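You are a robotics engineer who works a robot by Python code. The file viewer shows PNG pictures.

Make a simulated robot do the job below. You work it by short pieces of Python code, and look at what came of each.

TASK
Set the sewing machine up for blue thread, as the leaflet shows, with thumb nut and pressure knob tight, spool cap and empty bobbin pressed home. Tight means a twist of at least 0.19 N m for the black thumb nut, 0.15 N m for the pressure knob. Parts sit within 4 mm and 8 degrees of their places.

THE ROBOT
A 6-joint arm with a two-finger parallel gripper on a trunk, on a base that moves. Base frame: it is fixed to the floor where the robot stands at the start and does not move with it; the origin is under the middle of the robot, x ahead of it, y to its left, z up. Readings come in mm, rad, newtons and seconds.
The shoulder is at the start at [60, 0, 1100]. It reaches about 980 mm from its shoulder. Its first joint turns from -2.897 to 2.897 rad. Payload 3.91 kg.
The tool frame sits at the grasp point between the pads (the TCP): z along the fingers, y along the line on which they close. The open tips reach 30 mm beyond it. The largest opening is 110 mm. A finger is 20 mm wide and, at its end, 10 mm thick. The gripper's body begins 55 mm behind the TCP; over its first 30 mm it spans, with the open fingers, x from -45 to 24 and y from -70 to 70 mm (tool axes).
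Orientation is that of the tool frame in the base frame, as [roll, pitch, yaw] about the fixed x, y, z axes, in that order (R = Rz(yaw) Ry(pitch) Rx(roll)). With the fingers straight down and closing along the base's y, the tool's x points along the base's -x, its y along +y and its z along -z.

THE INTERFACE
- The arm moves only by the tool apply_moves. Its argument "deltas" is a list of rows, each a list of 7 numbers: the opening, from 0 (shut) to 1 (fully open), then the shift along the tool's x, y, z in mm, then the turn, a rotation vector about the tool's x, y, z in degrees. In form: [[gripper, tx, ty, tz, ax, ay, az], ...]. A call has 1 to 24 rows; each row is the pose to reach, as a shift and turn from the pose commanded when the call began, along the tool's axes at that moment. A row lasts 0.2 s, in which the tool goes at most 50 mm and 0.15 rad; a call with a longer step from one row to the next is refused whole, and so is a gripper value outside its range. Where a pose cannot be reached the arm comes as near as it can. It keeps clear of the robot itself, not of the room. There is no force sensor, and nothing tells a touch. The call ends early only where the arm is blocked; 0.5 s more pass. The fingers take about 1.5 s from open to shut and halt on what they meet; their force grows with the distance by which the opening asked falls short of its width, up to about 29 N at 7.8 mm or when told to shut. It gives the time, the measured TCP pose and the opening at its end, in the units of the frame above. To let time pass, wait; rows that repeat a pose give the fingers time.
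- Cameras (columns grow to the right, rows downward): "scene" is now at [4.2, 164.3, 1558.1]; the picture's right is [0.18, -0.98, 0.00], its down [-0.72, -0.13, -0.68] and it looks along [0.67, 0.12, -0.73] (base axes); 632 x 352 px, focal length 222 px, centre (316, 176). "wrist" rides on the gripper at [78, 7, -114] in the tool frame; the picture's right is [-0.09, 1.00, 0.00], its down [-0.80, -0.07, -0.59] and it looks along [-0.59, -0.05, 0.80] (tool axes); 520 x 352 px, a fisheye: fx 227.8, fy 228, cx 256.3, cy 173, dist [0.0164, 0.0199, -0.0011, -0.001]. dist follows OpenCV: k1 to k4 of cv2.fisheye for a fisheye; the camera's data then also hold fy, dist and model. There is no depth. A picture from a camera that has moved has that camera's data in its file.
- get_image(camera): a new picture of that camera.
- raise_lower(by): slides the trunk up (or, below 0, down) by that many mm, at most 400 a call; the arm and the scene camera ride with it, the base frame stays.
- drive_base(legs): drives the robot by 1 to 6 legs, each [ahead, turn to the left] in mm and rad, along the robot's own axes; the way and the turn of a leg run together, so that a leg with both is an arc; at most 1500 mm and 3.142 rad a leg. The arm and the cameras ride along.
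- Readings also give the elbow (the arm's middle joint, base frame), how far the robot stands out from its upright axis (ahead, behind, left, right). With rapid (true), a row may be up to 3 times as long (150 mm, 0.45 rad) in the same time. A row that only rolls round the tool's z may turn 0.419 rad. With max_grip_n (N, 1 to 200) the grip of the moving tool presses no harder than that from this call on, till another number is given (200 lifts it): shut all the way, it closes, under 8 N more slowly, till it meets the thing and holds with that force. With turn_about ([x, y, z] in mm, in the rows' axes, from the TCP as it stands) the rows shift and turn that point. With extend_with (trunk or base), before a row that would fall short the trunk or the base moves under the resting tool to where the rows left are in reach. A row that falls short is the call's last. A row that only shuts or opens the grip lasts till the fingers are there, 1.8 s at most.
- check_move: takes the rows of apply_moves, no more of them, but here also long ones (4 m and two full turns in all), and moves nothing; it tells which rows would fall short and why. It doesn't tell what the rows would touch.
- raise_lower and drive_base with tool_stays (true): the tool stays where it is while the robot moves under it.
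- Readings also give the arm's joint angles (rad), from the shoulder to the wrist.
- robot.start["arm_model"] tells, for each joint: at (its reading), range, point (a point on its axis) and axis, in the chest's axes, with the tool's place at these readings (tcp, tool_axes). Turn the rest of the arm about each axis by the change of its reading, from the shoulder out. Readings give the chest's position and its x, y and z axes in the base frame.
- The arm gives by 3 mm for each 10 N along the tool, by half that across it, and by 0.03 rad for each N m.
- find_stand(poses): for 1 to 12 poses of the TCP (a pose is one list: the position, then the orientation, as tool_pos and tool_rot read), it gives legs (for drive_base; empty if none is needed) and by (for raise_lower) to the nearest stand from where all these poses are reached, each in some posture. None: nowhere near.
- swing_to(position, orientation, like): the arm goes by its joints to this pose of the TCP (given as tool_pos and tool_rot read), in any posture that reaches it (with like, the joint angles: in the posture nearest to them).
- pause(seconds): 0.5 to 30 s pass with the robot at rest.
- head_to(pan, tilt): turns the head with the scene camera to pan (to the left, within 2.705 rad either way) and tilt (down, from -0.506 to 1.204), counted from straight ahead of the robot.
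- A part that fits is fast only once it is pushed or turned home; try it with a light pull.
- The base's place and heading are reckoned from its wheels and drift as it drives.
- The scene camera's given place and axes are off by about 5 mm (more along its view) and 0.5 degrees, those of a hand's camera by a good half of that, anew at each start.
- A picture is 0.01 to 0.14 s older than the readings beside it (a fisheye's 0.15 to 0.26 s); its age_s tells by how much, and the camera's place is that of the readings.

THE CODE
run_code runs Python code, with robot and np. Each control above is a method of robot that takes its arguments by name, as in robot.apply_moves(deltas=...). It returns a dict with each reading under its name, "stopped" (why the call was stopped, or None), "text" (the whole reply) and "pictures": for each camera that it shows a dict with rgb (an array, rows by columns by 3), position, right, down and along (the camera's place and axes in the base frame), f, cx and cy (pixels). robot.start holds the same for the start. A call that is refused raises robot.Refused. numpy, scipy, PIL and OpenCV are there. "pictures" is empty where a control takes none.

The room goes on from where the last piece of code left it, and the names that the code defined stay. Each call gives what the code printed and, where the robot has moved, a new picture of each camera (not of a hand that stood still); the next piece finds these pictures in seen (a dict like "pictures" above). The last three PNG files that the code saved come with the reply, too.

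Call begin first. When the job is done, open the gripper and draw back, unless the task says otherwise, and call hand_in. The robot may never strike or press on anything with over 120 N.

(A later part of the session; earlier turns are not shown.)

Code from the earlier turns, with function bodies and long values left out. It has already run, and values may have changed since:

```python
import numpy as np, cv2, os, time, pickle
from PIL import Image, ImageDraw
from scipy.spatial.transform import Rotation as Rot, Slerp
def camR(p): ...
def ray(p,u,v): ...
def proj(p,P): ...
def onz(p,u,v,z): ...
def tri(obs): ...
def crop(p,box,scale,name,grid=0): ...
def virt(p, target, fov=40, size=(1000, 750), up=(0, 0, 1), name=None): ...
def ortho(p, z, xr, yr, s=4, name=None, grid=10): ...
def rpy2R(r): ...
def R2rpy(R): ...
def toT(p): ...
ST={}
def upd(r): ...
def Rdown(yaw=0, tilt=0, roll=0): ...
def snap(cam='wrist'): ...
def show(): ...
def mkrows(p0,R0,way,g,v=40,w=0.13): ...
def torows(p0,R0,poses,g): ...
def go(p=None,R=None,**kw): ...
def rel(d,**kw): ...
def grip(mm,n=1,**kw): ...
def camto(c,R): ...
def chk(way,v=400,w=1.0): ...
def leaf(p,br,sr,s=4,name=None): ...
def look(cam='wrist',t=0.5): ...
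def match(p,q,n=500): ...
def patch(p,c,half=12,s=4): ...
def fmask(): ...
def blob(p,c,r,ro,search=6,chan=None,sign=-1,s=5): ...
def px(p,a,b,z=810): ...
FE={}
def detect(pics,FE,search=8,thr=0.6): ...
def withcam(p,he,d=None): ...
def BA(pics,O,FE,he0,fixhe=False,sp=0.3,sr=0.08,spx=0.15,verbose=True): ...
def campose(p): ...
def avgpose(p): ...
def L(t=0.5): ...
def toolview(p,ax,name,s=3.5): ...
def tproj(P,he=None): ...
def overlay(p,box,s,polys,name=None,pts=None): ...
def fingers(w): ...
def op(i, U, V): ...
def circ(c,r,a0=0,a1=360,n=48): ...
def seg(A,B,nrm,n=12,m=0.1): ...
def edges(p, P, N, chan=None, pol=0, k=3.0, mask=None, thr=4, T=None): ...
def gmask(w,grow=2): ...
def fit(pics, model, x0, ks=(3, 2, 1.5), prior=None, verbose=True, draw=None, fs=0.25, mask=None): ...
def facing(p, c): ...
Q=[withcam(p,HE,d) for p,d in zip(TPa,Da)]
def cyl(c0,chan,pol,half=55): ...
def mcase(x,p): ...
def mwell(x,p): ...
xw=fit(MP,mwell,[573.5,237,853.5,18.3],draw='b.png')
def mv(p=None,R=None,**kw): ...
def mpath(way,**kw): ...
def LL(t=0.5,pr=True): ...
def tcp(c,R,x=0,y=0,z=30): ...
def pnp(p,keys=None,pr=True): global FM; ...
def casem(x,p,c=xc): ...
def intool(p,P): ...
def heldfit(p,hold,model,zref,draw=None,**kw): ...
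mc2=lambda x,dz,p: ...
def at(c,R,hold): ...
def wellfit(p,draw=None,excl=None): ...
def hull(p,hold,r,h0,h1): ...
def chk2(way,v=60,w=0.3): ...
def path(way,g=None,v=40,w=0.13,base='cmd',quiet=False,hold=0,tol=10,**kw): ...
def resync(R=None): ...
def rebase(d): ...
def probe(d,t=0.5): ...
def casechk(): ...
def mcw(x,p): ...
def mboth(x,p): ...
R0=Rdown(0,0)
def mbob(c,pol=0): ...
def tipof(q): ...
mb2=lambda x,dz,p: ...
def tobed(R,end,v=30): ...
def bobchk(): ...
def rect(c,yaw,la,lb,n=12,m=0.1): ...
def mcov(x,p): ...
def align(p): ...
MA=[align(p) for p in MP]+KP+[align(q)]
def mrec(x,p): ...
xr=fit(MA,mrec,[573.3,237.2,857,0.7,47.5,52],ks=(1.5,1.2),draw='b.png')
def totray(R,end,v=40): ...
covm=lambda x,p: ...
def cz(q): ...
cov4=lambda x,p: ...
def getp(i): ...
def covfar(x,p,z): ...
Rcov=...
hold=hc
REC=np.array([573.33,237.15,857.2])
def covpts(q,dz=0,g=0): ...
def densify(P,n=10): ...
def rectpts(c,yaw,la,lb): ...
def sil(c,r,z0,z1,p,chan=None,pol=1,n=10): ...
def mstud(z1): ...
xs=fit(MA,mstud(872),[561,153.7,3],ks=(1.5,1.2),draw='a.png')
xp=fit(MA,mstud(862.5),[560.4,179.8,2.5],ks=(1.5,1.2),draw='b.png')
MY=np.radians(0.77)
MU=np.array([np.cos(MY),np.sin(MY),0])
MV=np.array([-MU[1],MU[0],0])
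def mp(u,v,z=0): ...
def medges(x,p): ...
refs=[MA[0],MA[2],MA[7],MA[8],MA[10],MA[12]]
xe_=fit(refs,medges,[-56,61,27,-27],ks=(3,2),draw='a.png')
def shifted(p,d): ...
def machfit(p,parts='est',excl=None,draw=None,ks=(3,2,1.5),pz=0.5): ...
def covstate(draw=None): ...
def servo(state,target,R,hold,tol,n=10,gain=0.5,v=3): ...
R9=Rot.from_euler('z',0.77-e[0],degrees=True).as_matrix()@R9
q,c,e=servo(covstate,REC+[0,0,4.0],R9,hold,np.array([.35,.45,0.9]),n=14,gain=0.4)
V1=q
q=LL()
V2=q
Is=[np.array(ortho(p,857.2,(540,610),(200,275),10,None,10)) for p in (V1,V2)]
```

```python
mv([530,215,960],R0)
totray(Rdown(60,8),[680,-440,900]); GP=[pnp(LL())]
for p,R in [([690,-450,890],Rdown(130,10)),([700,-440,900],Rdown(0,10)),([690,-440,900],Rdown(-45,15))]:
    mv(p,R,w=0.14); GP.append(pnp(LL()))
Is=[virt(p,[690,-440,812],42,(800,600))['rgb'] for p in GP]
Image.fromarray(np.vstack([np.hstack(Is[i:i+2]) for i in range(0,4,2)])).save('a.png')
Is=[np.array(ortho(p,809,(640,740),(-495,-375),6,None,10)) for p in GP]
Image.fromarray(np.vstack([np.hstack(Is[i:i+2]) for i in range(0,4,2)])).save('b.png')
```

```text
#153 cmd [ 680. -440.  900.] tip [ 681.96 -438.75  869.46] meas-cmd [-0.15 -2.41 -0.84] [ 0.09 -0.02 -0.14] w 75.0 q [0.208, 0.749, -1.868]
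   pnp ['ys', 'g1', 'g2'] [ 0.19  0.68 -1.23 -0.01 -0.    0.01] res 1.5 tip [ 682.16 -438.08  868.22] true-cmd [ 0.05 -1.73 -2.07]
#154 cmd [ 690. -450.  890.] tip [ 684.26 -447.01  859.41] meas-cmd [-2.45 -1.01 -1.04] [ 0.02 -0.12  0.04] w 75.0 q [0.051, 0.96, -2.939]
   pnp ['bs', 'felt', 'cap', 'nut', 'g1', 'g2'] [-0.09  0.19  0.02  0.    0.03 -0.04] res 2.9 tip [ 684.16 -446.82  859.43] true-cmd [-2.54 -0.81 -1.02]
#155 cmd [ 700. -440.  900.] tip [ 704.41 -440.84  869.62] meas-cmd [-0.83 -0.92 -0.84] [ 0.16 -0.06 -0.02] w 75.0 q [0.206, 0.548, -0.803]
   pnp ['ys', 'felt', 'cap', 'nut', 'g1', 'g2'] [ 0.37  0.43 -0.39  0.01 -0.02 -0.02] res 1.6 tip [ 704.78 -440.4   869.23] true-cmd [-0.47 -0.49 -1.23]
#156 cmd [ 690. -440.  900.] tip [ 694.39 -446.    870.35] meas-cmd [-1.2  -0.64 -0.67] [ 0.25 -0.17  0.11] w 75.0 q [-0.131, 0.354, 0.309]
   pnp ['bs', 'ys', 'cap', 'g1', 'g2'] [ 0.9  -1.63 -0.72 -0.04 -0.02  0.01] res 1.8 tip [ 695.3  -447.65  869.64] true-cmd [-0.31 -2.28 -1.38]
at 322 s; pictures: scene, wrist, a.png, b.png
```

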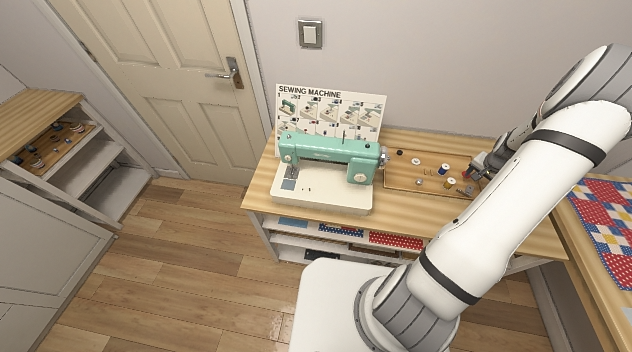

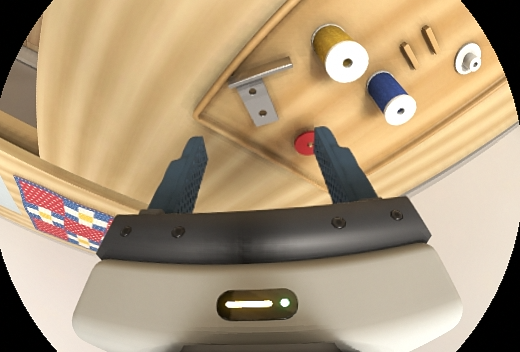

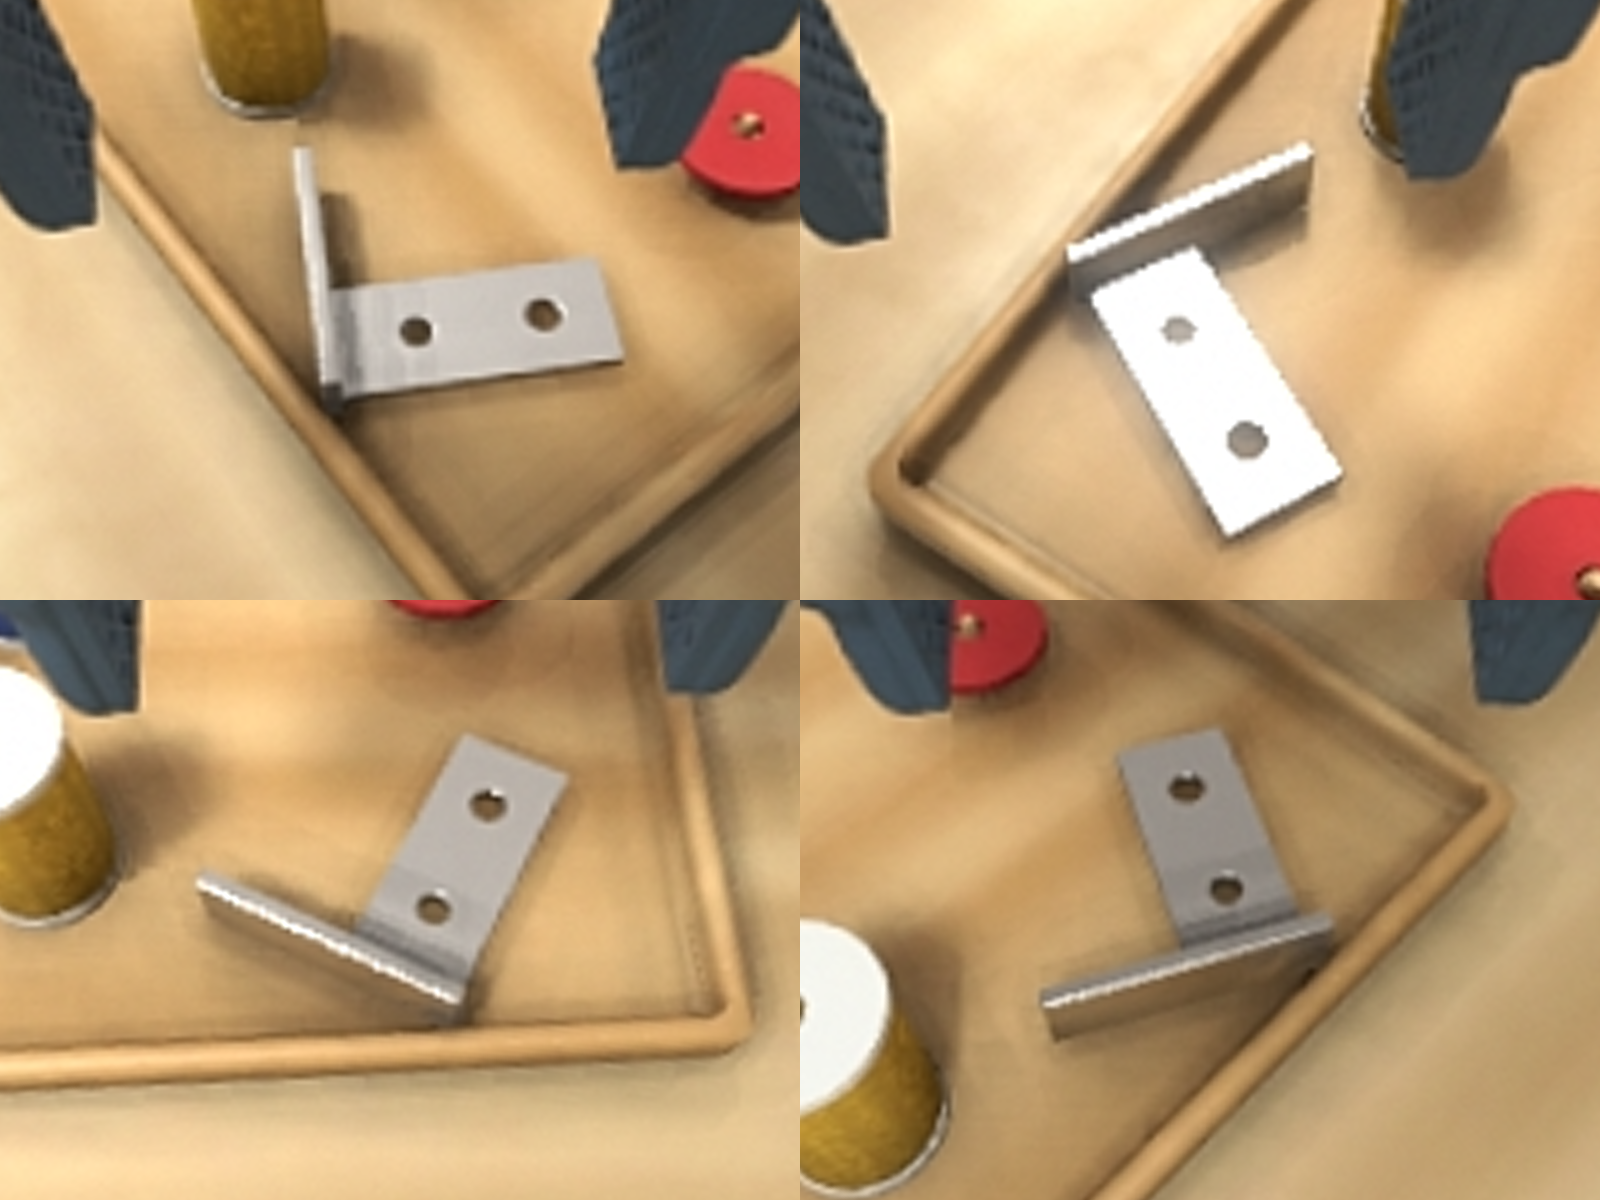

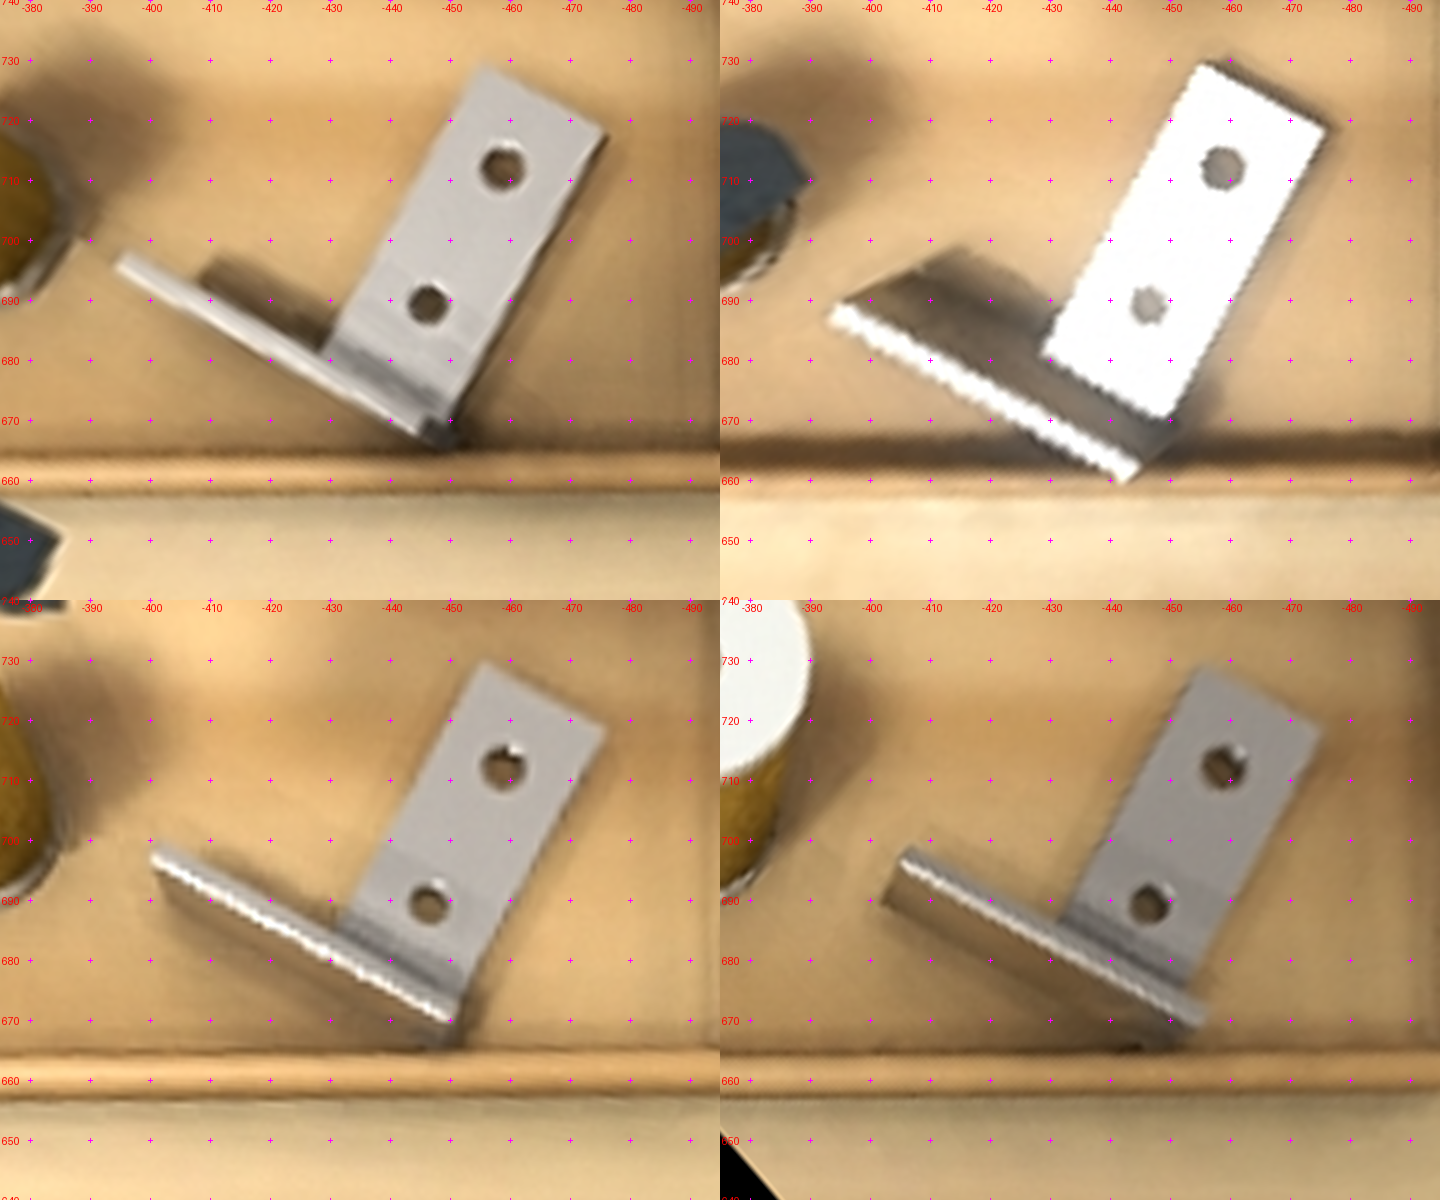

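```python
def gp(i,U,V): return (GP[i],*px(GP[i],740-(V-600*(i//2))/6,-375-(U-720*(i%2))/6,809))
A,e=tri([gp(0,120,261),gp(1,833,313),gp(2,156,851),gp(3,904,855)]); print(A,e)
B,e=tri([gp(0,420,427),gp(1,1131,474),gp(2,456,1016),gp(3,1203,1016)]); print(B,e)
print(np.linalg.norm(A-B),np.degrees(np.arctan2(*(A-B)[1::-1])))
def mholes(x,p): return [(*circ([x[0],x[1],x[4]],x[5],n=20),(0,0,1),1),(*circ([x[2],x[3],x[4]],x[6],n=20),(0,0,1),1)]
xg=fit(GP,mholes,[*FE['g1'][:2],*FE['g2'][:2],809,3.7,3.2],ks=(1.5,1.2),draw='a.png')
print(np.hypot(*(xg[:2]-xg[2:4])),np.degrees(np.arctan2(*(xg[:2]-xg[2:4])[::-1])))
```

```text
[ 692.   -403.16  821.22] [[0.1, -0.1], [-0.1, -0.1], [0.2, 0.1], [-0.2, 0.1]]
[ 666.69 -449.61  820.92] [[-0.2, 0.3], [0.4, -0.3], [0.6, 0.3], [-0.6, -0.2]]
52.89998418059667 61.40672831114365
fit [ 711.93 -458.78  689.11 -446.34  809.03    3.56    3.12] n 160 mad 0.088
25.993744832007295 -28.583059439795612
at 322 s; pictures: a.png
```

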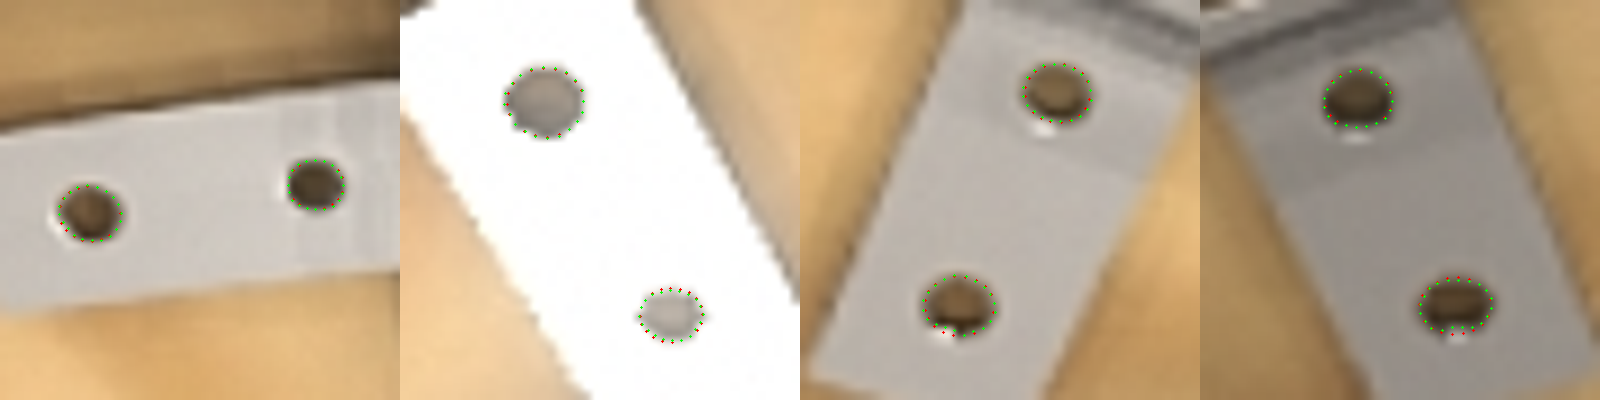

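```python
GY=61.4; gu=np.array([np.cos(np.radians(GY)),np.sin(np.radians(GY)),0]); gv=np.array([-gu[1],gu[0],0])
G1=np.array([xg[0],xg[1],809.0]); G2=np.array([xg[2],xg[3],809.0])
gpnt=G2+18.1*gv+3.5*gu; gpnt[2]=815.2; Rg=Rdown(GY,8); print(gpnt)
rebase([-0.8,-1.3,-1.3])
grip(16)
mpath([([680,-440,910],Rg),(tcp(gpnt+[0,0,25],Rg),Rg)],w=0.14,v=15); q=pnp(LL()); rebase(0.6*(q['tp']-q['cp']))
mv(tcp(gpnt+[0,0,10],Rg),Rg,v=6); q=pnp(LL()); rebase(0.6*(q['tp']-q['cp']))
mv(tcp(gpnt+[0,0,2],Rg),Rg,v=3); q=pnp(LL()); rebase(0.6*(q['tp']-q['cp']))
mv(tcp(gpnt,Rg),Rg,v=3); q=pnp(LL()); print(intool(q,gpnt))
crop(q,(160,80,340,200),7,'a.png')
```

```text
[ 674.89 -434.61  815.2 ]
grip 16 -> 16.1 None
#157 cmd [ 672.89 -438.27  869.91] tip [ 672.24 -434.14  840.27] meas-cmd [-2.59  0.42  0.07] [0.08 0.12 0.04] w 16.1 q [0.216, 0.688, -1.913]
   pnp ['felt', 'g1', 'g2'] [ 1.   -0.06  0.3   0.01  0.03 -0.08] res 2.3 tip [ 673.23 -434.2   840.57] true-cmd [-1.59  0.36  0.37]
#158 cmd [ 672.89 -438.27  854.91] tip [ 674.87 -433.43  825.2 ] meas-cmd [0.04 1.16 0.  ] [0.03 0.11 0.06] w 16.1 q [0.223, 0.665, -1.92]
   pnp ['felt', 'g1'] [-0.1  -0.58 -0.85  0.    0.04 -0.07] res 2.2 tip [ 674.76 -434.02  824.35] true-cmd [-0.06  0.57 -0.85]
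#159 cmd [ 672.89 -438.27  846.91] tip [ 674.69 -434.7   817.83] meas-cmd [-0.14 -0.1   0.64] [ 0.02  0.12 -0.03] w 16.1 q [0.227, 0.654, -1.923]
few [('g1', array([198.89, 136.82]))]
#160 cmd [ 672.89 -438.27  844.91] tip [ 674.61 -434.4   816.38] meas-cmd [-0.22  0.17  1.18] [0.08 0.11 0.04] w 16.1 q [0.227, 0.653, -1.923]
few [('g1', array([198.84, 138.26]))]
[ 0.21 -0.35 31.16]
at 333 s; pictures: scene, wrist, a.png
```

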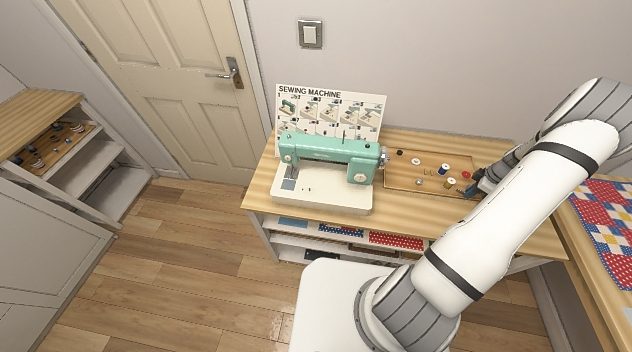

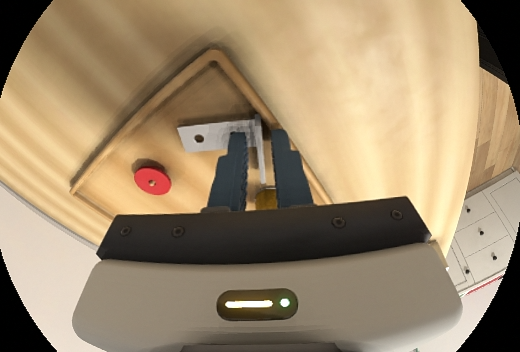

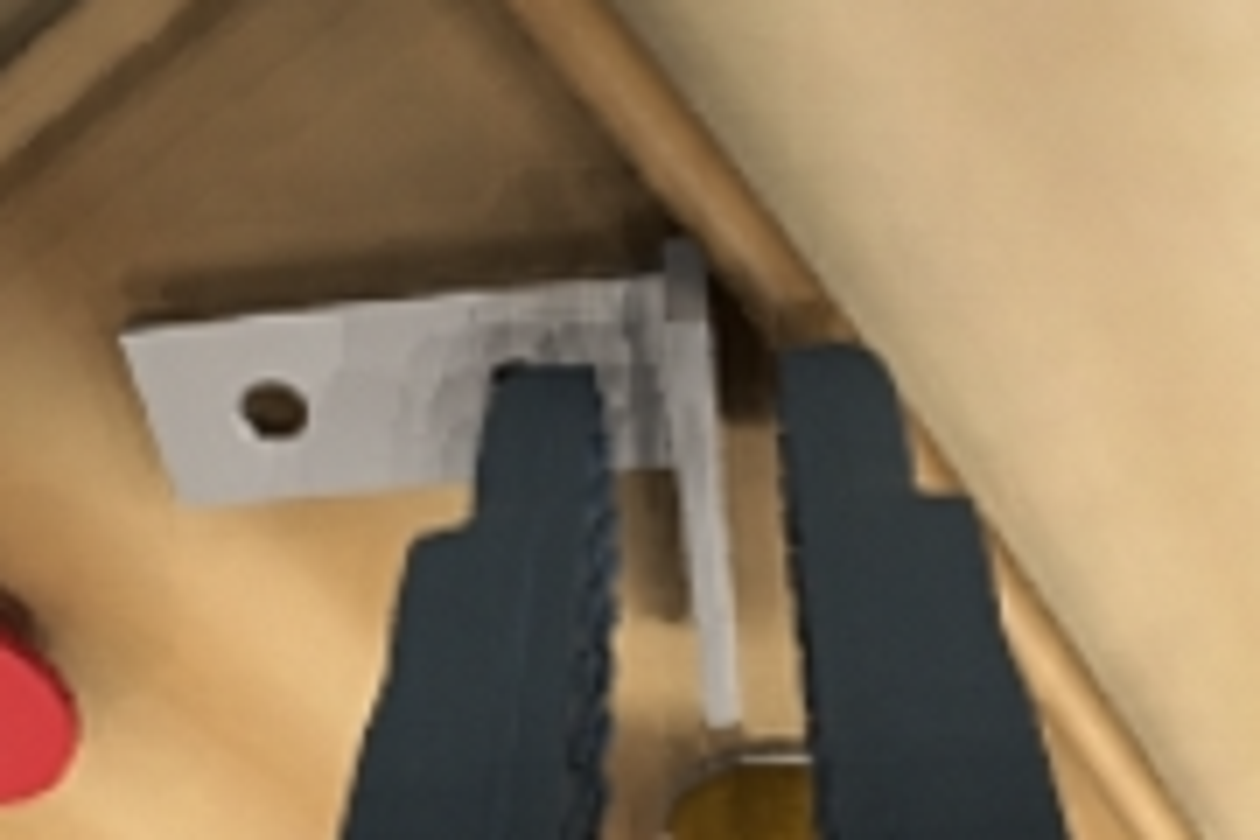

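```python
RED=(1,-2,0.3)
def mfelt(x,p):
    f=facing(p,x); return [(*circ(x[:3],x[3],f+90,f+270,24),RED,-1),(*circ([x[0],x[1],x[4]],x[3],f-70,f+70,16),RED,-1)]
xf=fit(Q+GP,mfelt,[*FE['felt'][:2],816,17,812.5],ks=(2,1.2),draw='b.png')
def mguide(x,p,dims):
    # x: g1 centre (top), yaw of the fence
    u=np.array([np.cos(np.radians(x[3])),np.sin(np.radians(x[3])),0]); v=np.array([-u[1],u[0],0]); c=np.array(x[:3])
    return [(*circ(c,dims[0],n=24),(0,0,1),1),(*seg(c-dims[1]*v-10*u,c-dims[1]*v+10*u,-v,8,0),(0,0,1),-1),
            (*seg(c+dims[2]*u-17*v,c+dims[2]*u+30*v,u,16,0),(0,0,1),-1),(*seg(c-dims[3]*u-17*v,c-dims[3]*u+36*v,-u,16,0),(0,0,1),-1),(*circ(c+26*v,3.12,n=20),(0,0,1),1)]
GD=fit([GP[0],q],lambda d,p:mguide([*G1,GY],p,d),[3.56,14,12,12],ks=(2,1.2),draw='a.png')
def trayfit(q,felt=True):
    def m(x,p):
        cs=mguide([*G1,GY],p,GD)+mfelt(xf,p); return [(c[0]-x,)+tuple(c[1:]) for c in cs]
    d=fit([q],m,[0,0,0],ks=(2,1.2),prior=[1,1,1],verbose=False); q=shifted(q,d); print('   d',d,'tip',tipof(q)); return q
q=trayfit(q)
rel([0,0,-1.3],quiet=True); q=trayfit(LL())
```

```text
Traceback (most recent call last):
  File "code61", line 5, in <module>
    xf=fit(Q+GP,mfelt,[*FE['felt'][:2],816,17,812.5],ks=(2,1.2),draw='b.png')
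  File "code61", line 4, in mfelt
    f=facing(p,x); return [(*circ(x[:3],x[3],f+90,f+270,24),RED,-1),(*circ([x[0],x[1],x[4]],x[3],f-70,f+70,16),RED,-1)]
ValueError: operands could not be broadcast together with shapes (3,) (5,)
at 333 s; pictures: none, as the robot has not moved
```

```python
def facing(p,c): 
    d=p['position'][:2]-np.asarray(c[:2],float); return np.degrees(np.arctan2(d[1],d[0]))
xf=fit(Q+GP,mfelt,[*FE['felt'][:2],816,17,812.5],ks=(2,1.2),draw='b.png')
def mguide(x,p,dims):
    u=np.array([np.cos(np.radians(x[3])),np.sin(np.radians(x[3])),0]); v=np.array([-u[1],u[0],0]); c=np.array(x[:3])
    return [(*circ(c,dims[0],n=24),(0,0,1),1),(*seg(c-dims[1]*v-10*u,c-dims[1]*v+10*u,-v,8,0),(0,0,1),-1),
            (*seg(c+dims[2]*u-12*v,c+dims[2]*u+30*v,u,16,0),(0,0,1),-1),(*seg(c-dims[3]*u-12*v,c-dims[3]*u+36*v,-u,16,0),(0,0,1),-1),(*circ(c+26*v,3.12,n=20),(0,0,1),1)]
GD=fit([GP[0],q],lambda d,p:mguide([*G1,GY],p,d),[3.56,14,12,12],ks=(2,1.2),draw='a.png')
def trayfit(q,felt=True):
    def m(x,p):
        cs=mguide([*G1,GY],p,GD)+mfelt(xf,p); return [(c[0]-x,)+tuple(c[1:]) for c in cs]
    d=fit([q],m,[0,0,0],ks=(2,1.2),prior=[1,1,1],verbose=False); q=shifted(q,d); print('   d',d,'tip',tipof(q)); return q
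q=trayfit(q)
rel([0,0,-1.3],quiet=True); q=trayfit(LL())
```

```text
fit [ 773.81 -453.26  815.93   16.98  813.48] n 492 mad 0.08
fit [ 3.54 13.79 11.98 11.6 ] n 142 mad 0.115
   d [ 0.96  0.15 -1.37] tip [ 675.58 -434.25  815.  ]
#161 cmd [ 672.89 -438.27  843.61] tip [ 675.51 -434.29  814.45] meas-cmd [0.68 0.26 0.55] [ 0.1   0.12 -0.  ] w 16.2 q [0.227, 0.651, -1.923]
   d [-0.07  0.05 -0.97] tip [ 675.44 -434.24  813.49]
at 334 s; pictures: scene, wrist, b.png, a.png
```

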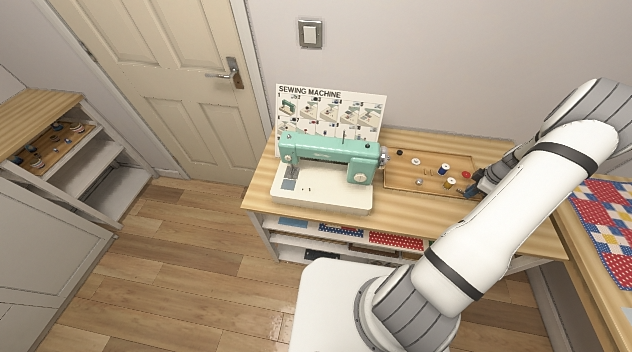

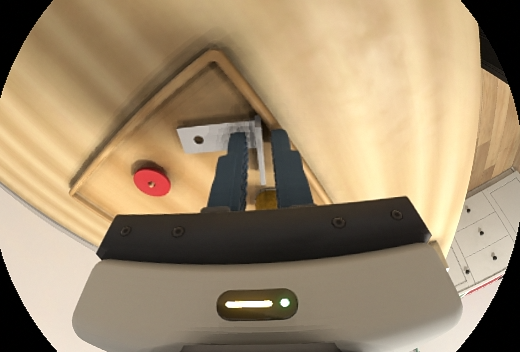

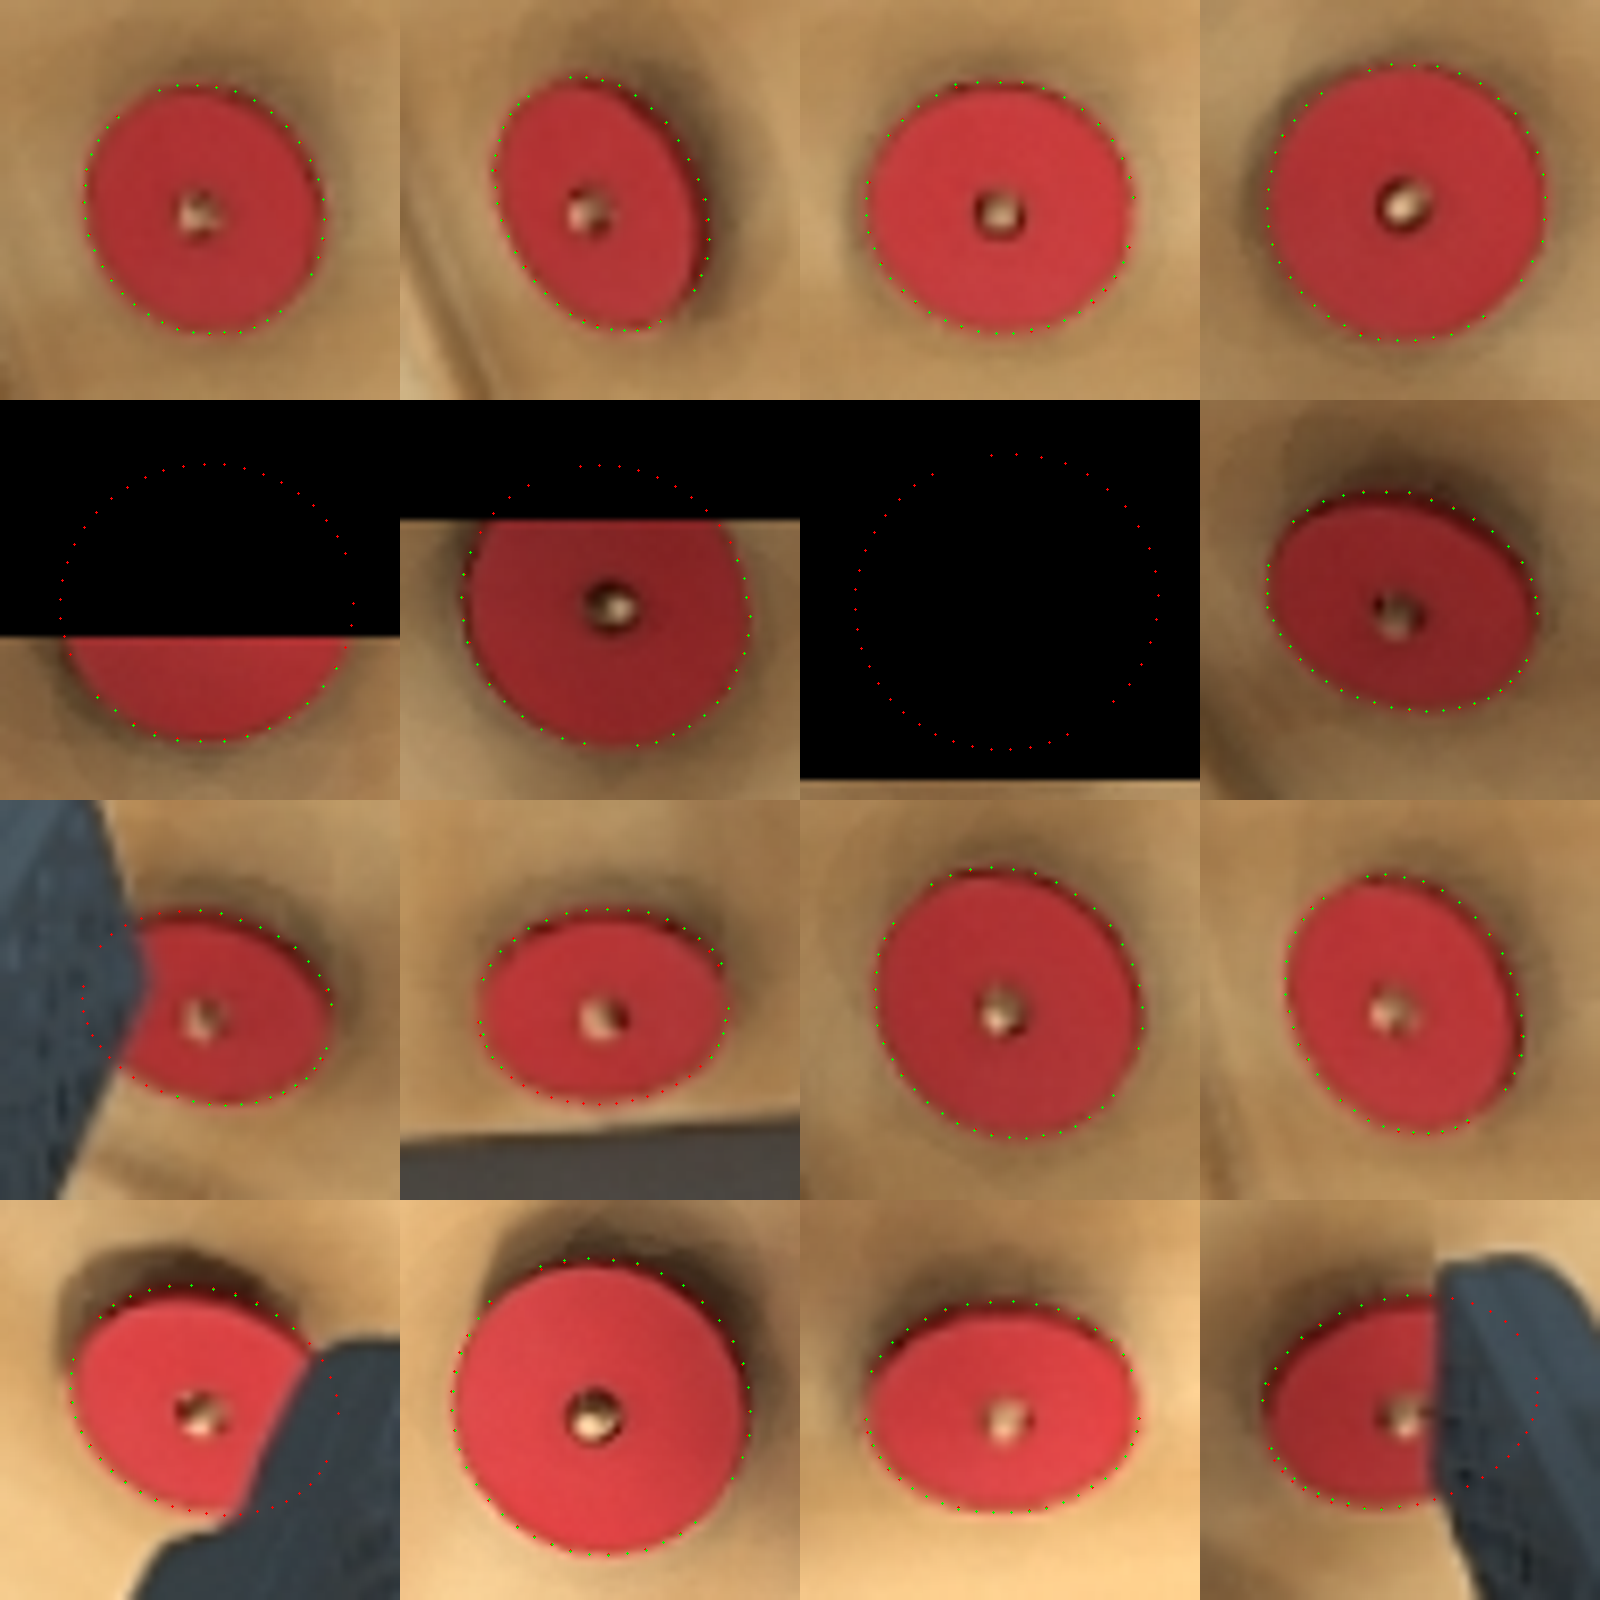

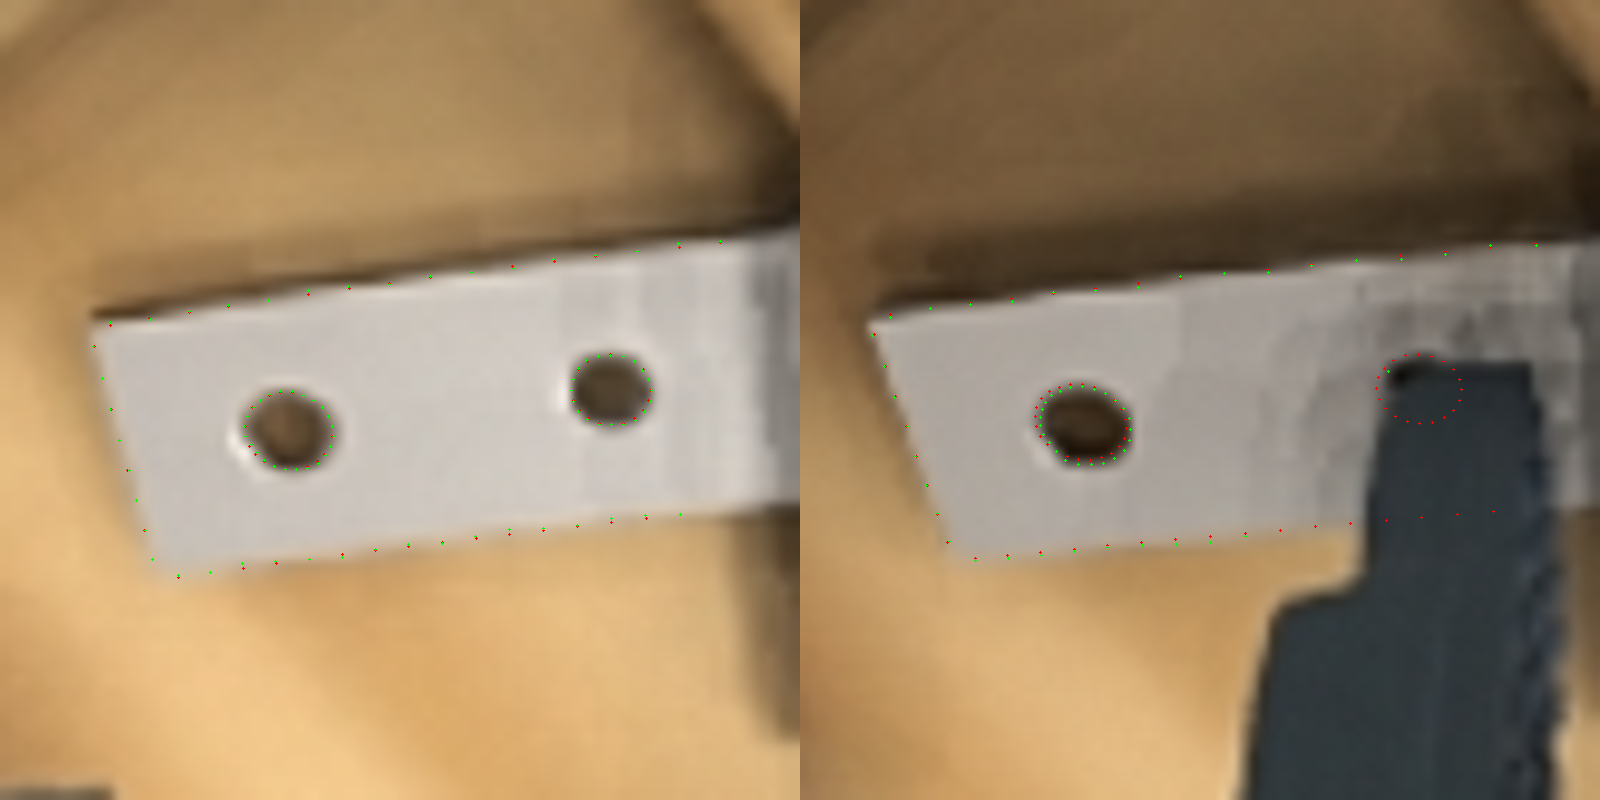

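```python
rel([0,0,0.7],quiet=True); q=trayfit(LL())
grip(0,max_grip_n=200); q=LL()
d=fit([q],lambda x,p:[(c[0]-x,)+tuple(c[1:]) for c in mfelt(xf,p)],[0,0,0],ks=(2,1.2),prior=[1,1,1]); 
q=trayfit(q)
x=fit([q],lambda x,p:mguide([x[0],x[1],809,x[2]],p,GD),[*G1[:2],GY],ks=(2,1.2),draw='a.png')
h1=intool(q,[x[0],x[1],809]); Rgd=q['tR'].T@Rot.from_euler('z',x[2],degrees=True).as_matrix(); print(h1)
def guidehand(q,draw=None):
    # fit the guide in the tool frame: 6 dof with priors
    def pose(x): return q['tp']+q['tR']@(h1+x[:3]), q['tR']@Rot.from_rotvec(x[3:],degrees=True).as_matrix()@Rgd
    def m(x,p):
        c,Rw=pose(x); return [(c+P@Rw.T,N@Rw.T,None,pol if k in(0,4) else 0) for k,(P,N,ch,pol) in enumerate(mguide([0,0,0,0],p,GD))]
    return fit([q],m,np.zeros(6),ks=(2,1.2),prior=[1,.3,.5,.5,.5,.5],draw=draw)
rel([3,1,14],v=3,quiet=True); q=LL(); guidehand(q,'b.png')
```

```text
#162 cmd [ 672.89 -438.27  844.31] tip [ 675.25 -434.16  814.79] meas-cmd [0.44 0.41 0.19] [0.07 0.14 0.06] w 15.8 q [0.227, 0.651, -1.923]
   d [ 0.27 -0.16 -0.49] tip [ 675.52 -434.32  814.3 ]
grip 0 -> 3.1 None
#163 cmd [ 672.89 -438.27  844.31] tip [ 675.37 -434.19  814.59] meas-cmd [ 0.56  0.37 -0.01] [0.08 0.15 0.06] w 3.1 q [0.227, 0.651, -1.923]
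fit [-1.13 -0.97  0.6 ] n 43 mad 0.102
   d [-0.59 -0.24  0.03] tip [ 674.79 -434.43  814.62]
fit [ 711.93 -458.91   61.23] n 81 mad 0.142
[  4.49 -44.35  34.91]
#164 cmd [ 675.89 -437.27  858.31] tip [ 677.67 -432.59  828.31] meas-cmd [-0.15  1.01 -0.29] [ 0.02  0.15 -0.02] w 3.1 q [0.22, 0.674, -1.911]
fit [ 0.25  0.12 -0.44 -0.05 -0.65 -0.16] n 81 mad 0.135
at 339 s; pictures: scene, wrist, a.png, b.png
```

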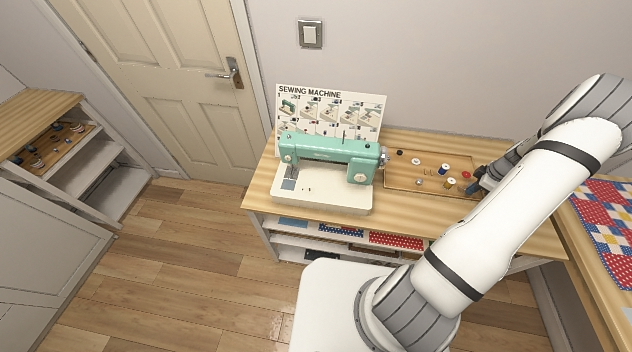

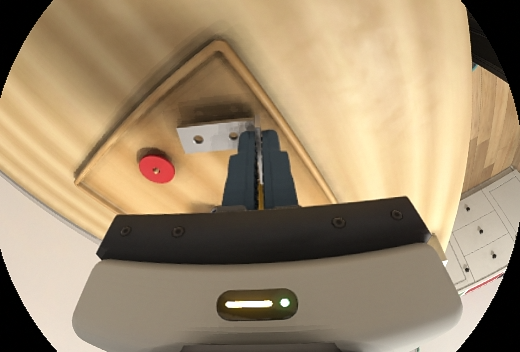

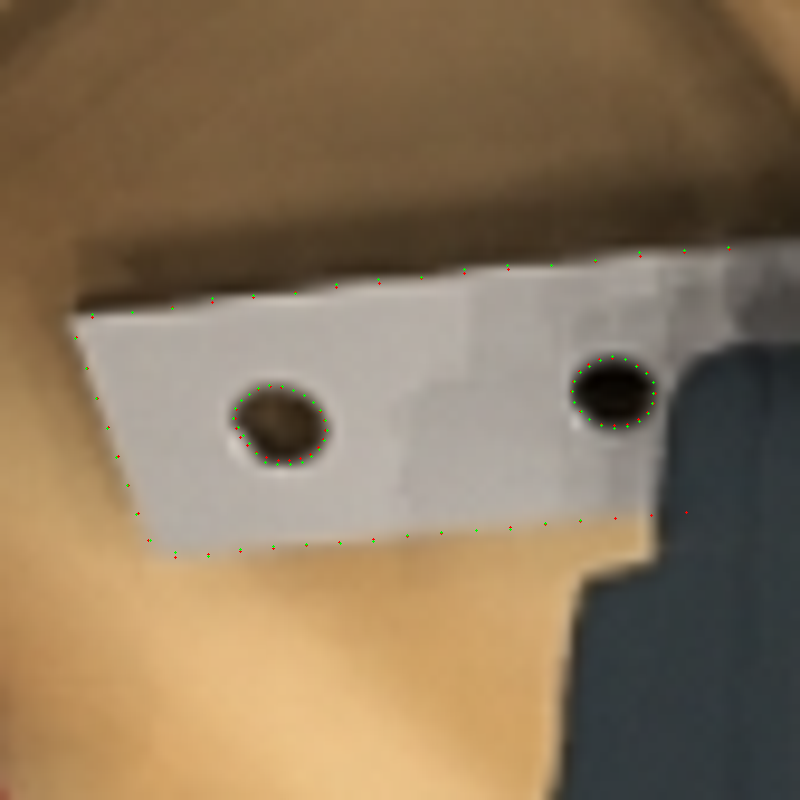

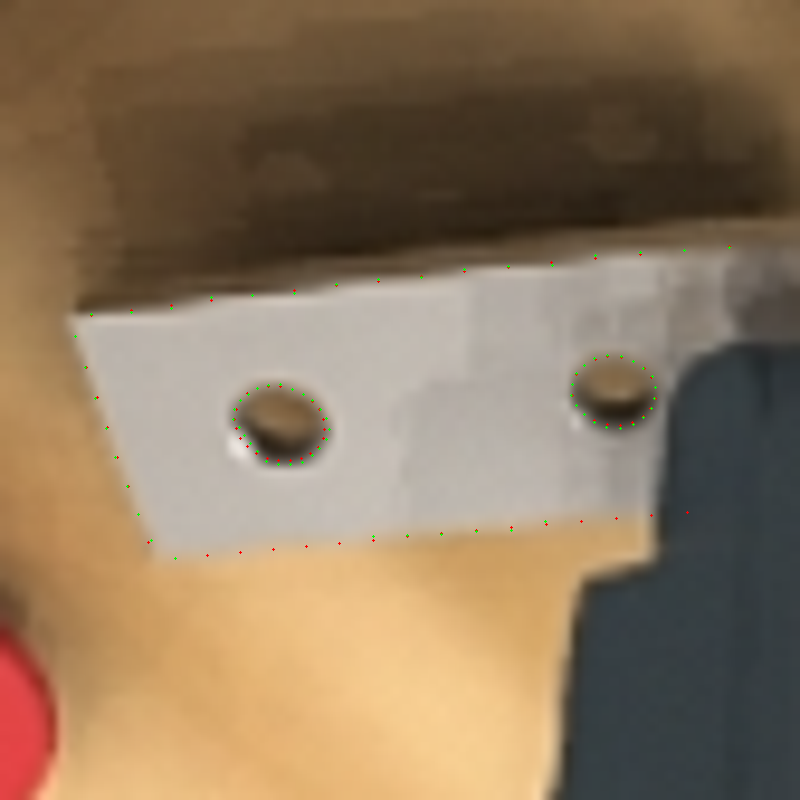

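```python
STUD=np.array([560.45,153.4,857.2]); hold=h1
Rg2=Rot.from_euler('z',0.75,degrees=True).as_matrix()@Rgd.T
tobed(Rg2,at(STUD+[-10,0,40],Rg2,hold),v=25)
def gpts(q,g=1.5):
    c=q['tp']+q['tR']@h1; Rw=q['tR']@Rgd
    return np.array([c+Rw@[u,v,z] for u in(-14-g,12+g) for v in(-14-g,46+g) for z in(-4,0)]+[c+Rw@[41,44,z] for z in(-4,12)])
def gstate(draw=None,parts='est'):
    q=LL(pr=False); q,d=machfit(q,parts,excl=gpts(q),draw=draw)
    c=q['tp']+q['tR']@hold; e=Rot.from_matrix(q['tR']@Rgd).as_euler('ZYX',degrees=True)
    print('#%d'%q['id'],'hole-stud',c-STUD,'ypr',e,'true-cmd',q['tp']-q['cp'],'d',d,'w',q['w']); return q,c,e
q,c,e=gstate('a.png'); guidehand(q,'b.png')
```

```text
#165 hole-stud [-9.19  0.88 41.85] ypr [0.78 0.08 0.02] true-cmd [0.84 0.87 1.87] d [0.4  1.24 0.29] w 3.1
fit [ 0.36  0.19 -0.41 -0.27 -1.05  0.06] n 79 mad 0.151
at 350 s; pictures: scene, wrist, a.png, b.png
```

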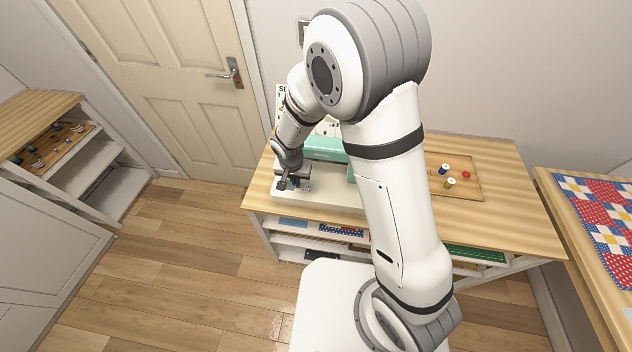

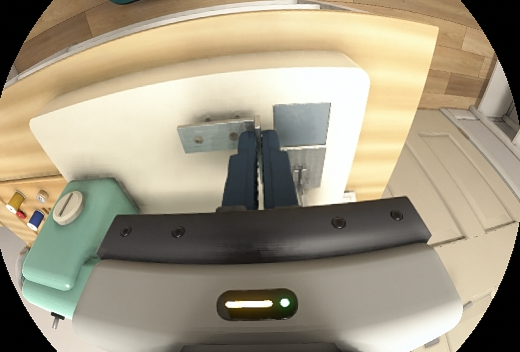

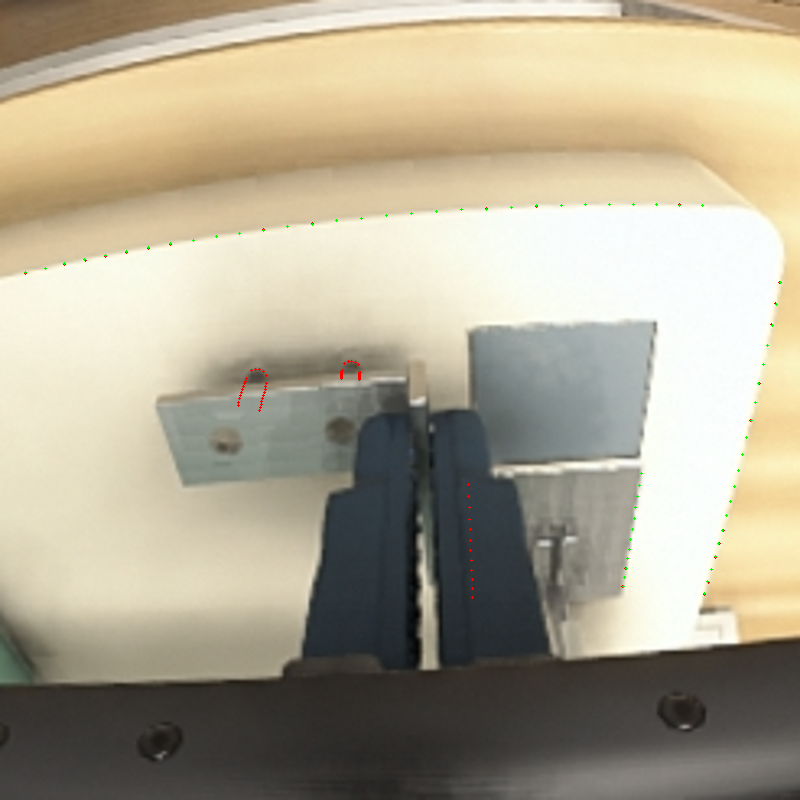

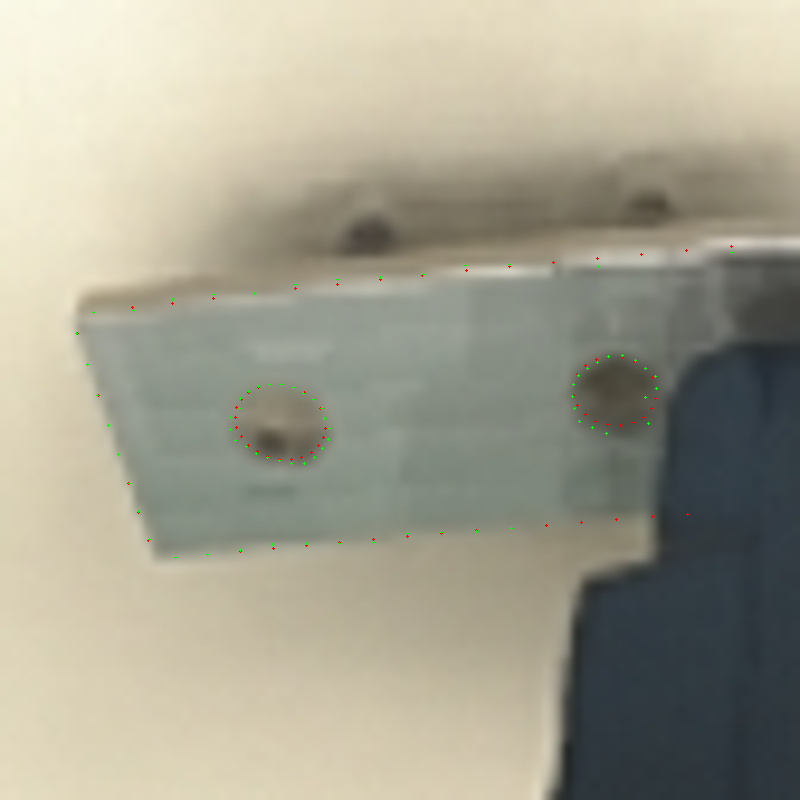

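```python
rebase([0.5,0.5,1.2])
q,c,e=servo(gstate,STUD+[0,0,30],Rg2,hold,np.array([1,1,1]),n=3,v=6)
q,c,e=servo(gstate,STUD+[0,0,24.8],Rg2,hold,np.array([.45,.45,0.9]),n=12,gain=0.35)
def gdraw(q,name):
    c=q['tp']+q['tR']@h1; Rw=q['tR']@Rgd
    overlay(q,np.array([165,95,275,165]),12,[(proj(q,circ(c,3.55,0,359.9)[0]),(255,0,0)),(proj(q,circ(c+Rw@[0,26,0],3.1,0,359.9)[0]),(255,0,0)),(proj(q,circ([*STUD[:2],875],2,0,359.9)[0]),(0,255,0))],name)
gdraw(q,'a.png')
```

```text
#166 hole-stud [ 1.2   0.08 29.85] ypr [ 0.83  0.11 -0.  ] true-cmd [ 1.21  0.08 -0.15] d [-0.44  0.29 -0.29] w 3.1
#167 hole-stud [ 1.3   0.08 29.65] ypr [ 0.83  0.11 -0.  ] true-cmd [ 1.3   0.09 -0.36] d [-0.39  0.31 -0.49] w 3.1
#168 hole-stud [ 0.13  0.41 30.69] ypr [0.83 0.1  0.01] true-cmd [0.12 0.4  0.7 ] d [0.44 0.09 0.29] w 3.1
ok
#169 hole-stud [ 0.99  1.14 24.16] ypr [0.83 0.09 0.04] true-cmd [ 0.99  1.12 -0.6 ] d [ 0.67  0.42 -0.26] w 3.1
#170 hole-stud [ 0.35  0.54 25.5 ] ypr [0.79 0.15 0.05] true-cmd [0.41 0.51 0.75] d [ 0.28 -0.05  0.03] w 3.1
#171 hole-stud [ 0.38  0.57 25.29] ypr [0.79 0.15 0.05] true-cmd [0.44 0.53 0.53] d [ 0.18 -0.09  0.26] w 3.1
#172 hole-stud [ 0.48 -0.71 25.4 ] ypr [0.81 0.07 0.02] true-cmd [ 0.48 -0.72  0.62] d [ 0.04 -0.36 -0.22] w 3.1
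#173 hole-stud [-0.37 -0.75 24.88] ypr [0.8  0.11 0.06] true-cmd [-0.34 -0.78  0.12] d [-0.1 -0.2 -0.1] w 3.1
#174 hole-stud [-0.33 -0.72 24.79] ypr [0.8  0.11 0.06] true-cmd [-0.3  -0.75  0.04] d [-0.11 -0.16 -0.19] w 3.1
#175 hole-stud [-0.34 -0.71 24.84] ypr [0.8  0.11 0.06] true-cmd [-0.31 -0.75  0.08] d [-0.12 -0.16 -0.15] w 3.1
#176 hole-stud [-0.48  0.33 24.6 ] ypr [0.81 0.09 0.02] true-cmd [-0.48  0.31 -0.18] d [ 0.46  0.16 -0.1 ] w 3.1
#177 hole-stud [-0.25  0.57 24.91] ypr [0.8  0.09 0.04] true-cmd [-0.23  0.54  0.15] d [0.07 0.53 0.48] w 3.1
#178 hole-stud [-0.24  0.6  24.71] ypr [0.8  0.09 0.04] true-cmd [-0.22  0.57 -0.05] d [0.09 0.57 0.33] w 3.1
#179 hole-stud [-0.72  0.92 23.52] ypr [ 0.81  0.12 -0.  ] true-cmd [-0.7   0.92 -1.28] d [ 0.58 -0.54 -1.01] w 3.1
#180 hole-stud [-1.17  0.45 24.56] ypr [ 0.81  0.12 -0.  ] true-cmd [-1.14  0.45 -0.25] d [ 0.13 -1.01  0.03] w 3.1
not converged
at 365 s; pictures: scene, wrist, a.png
```

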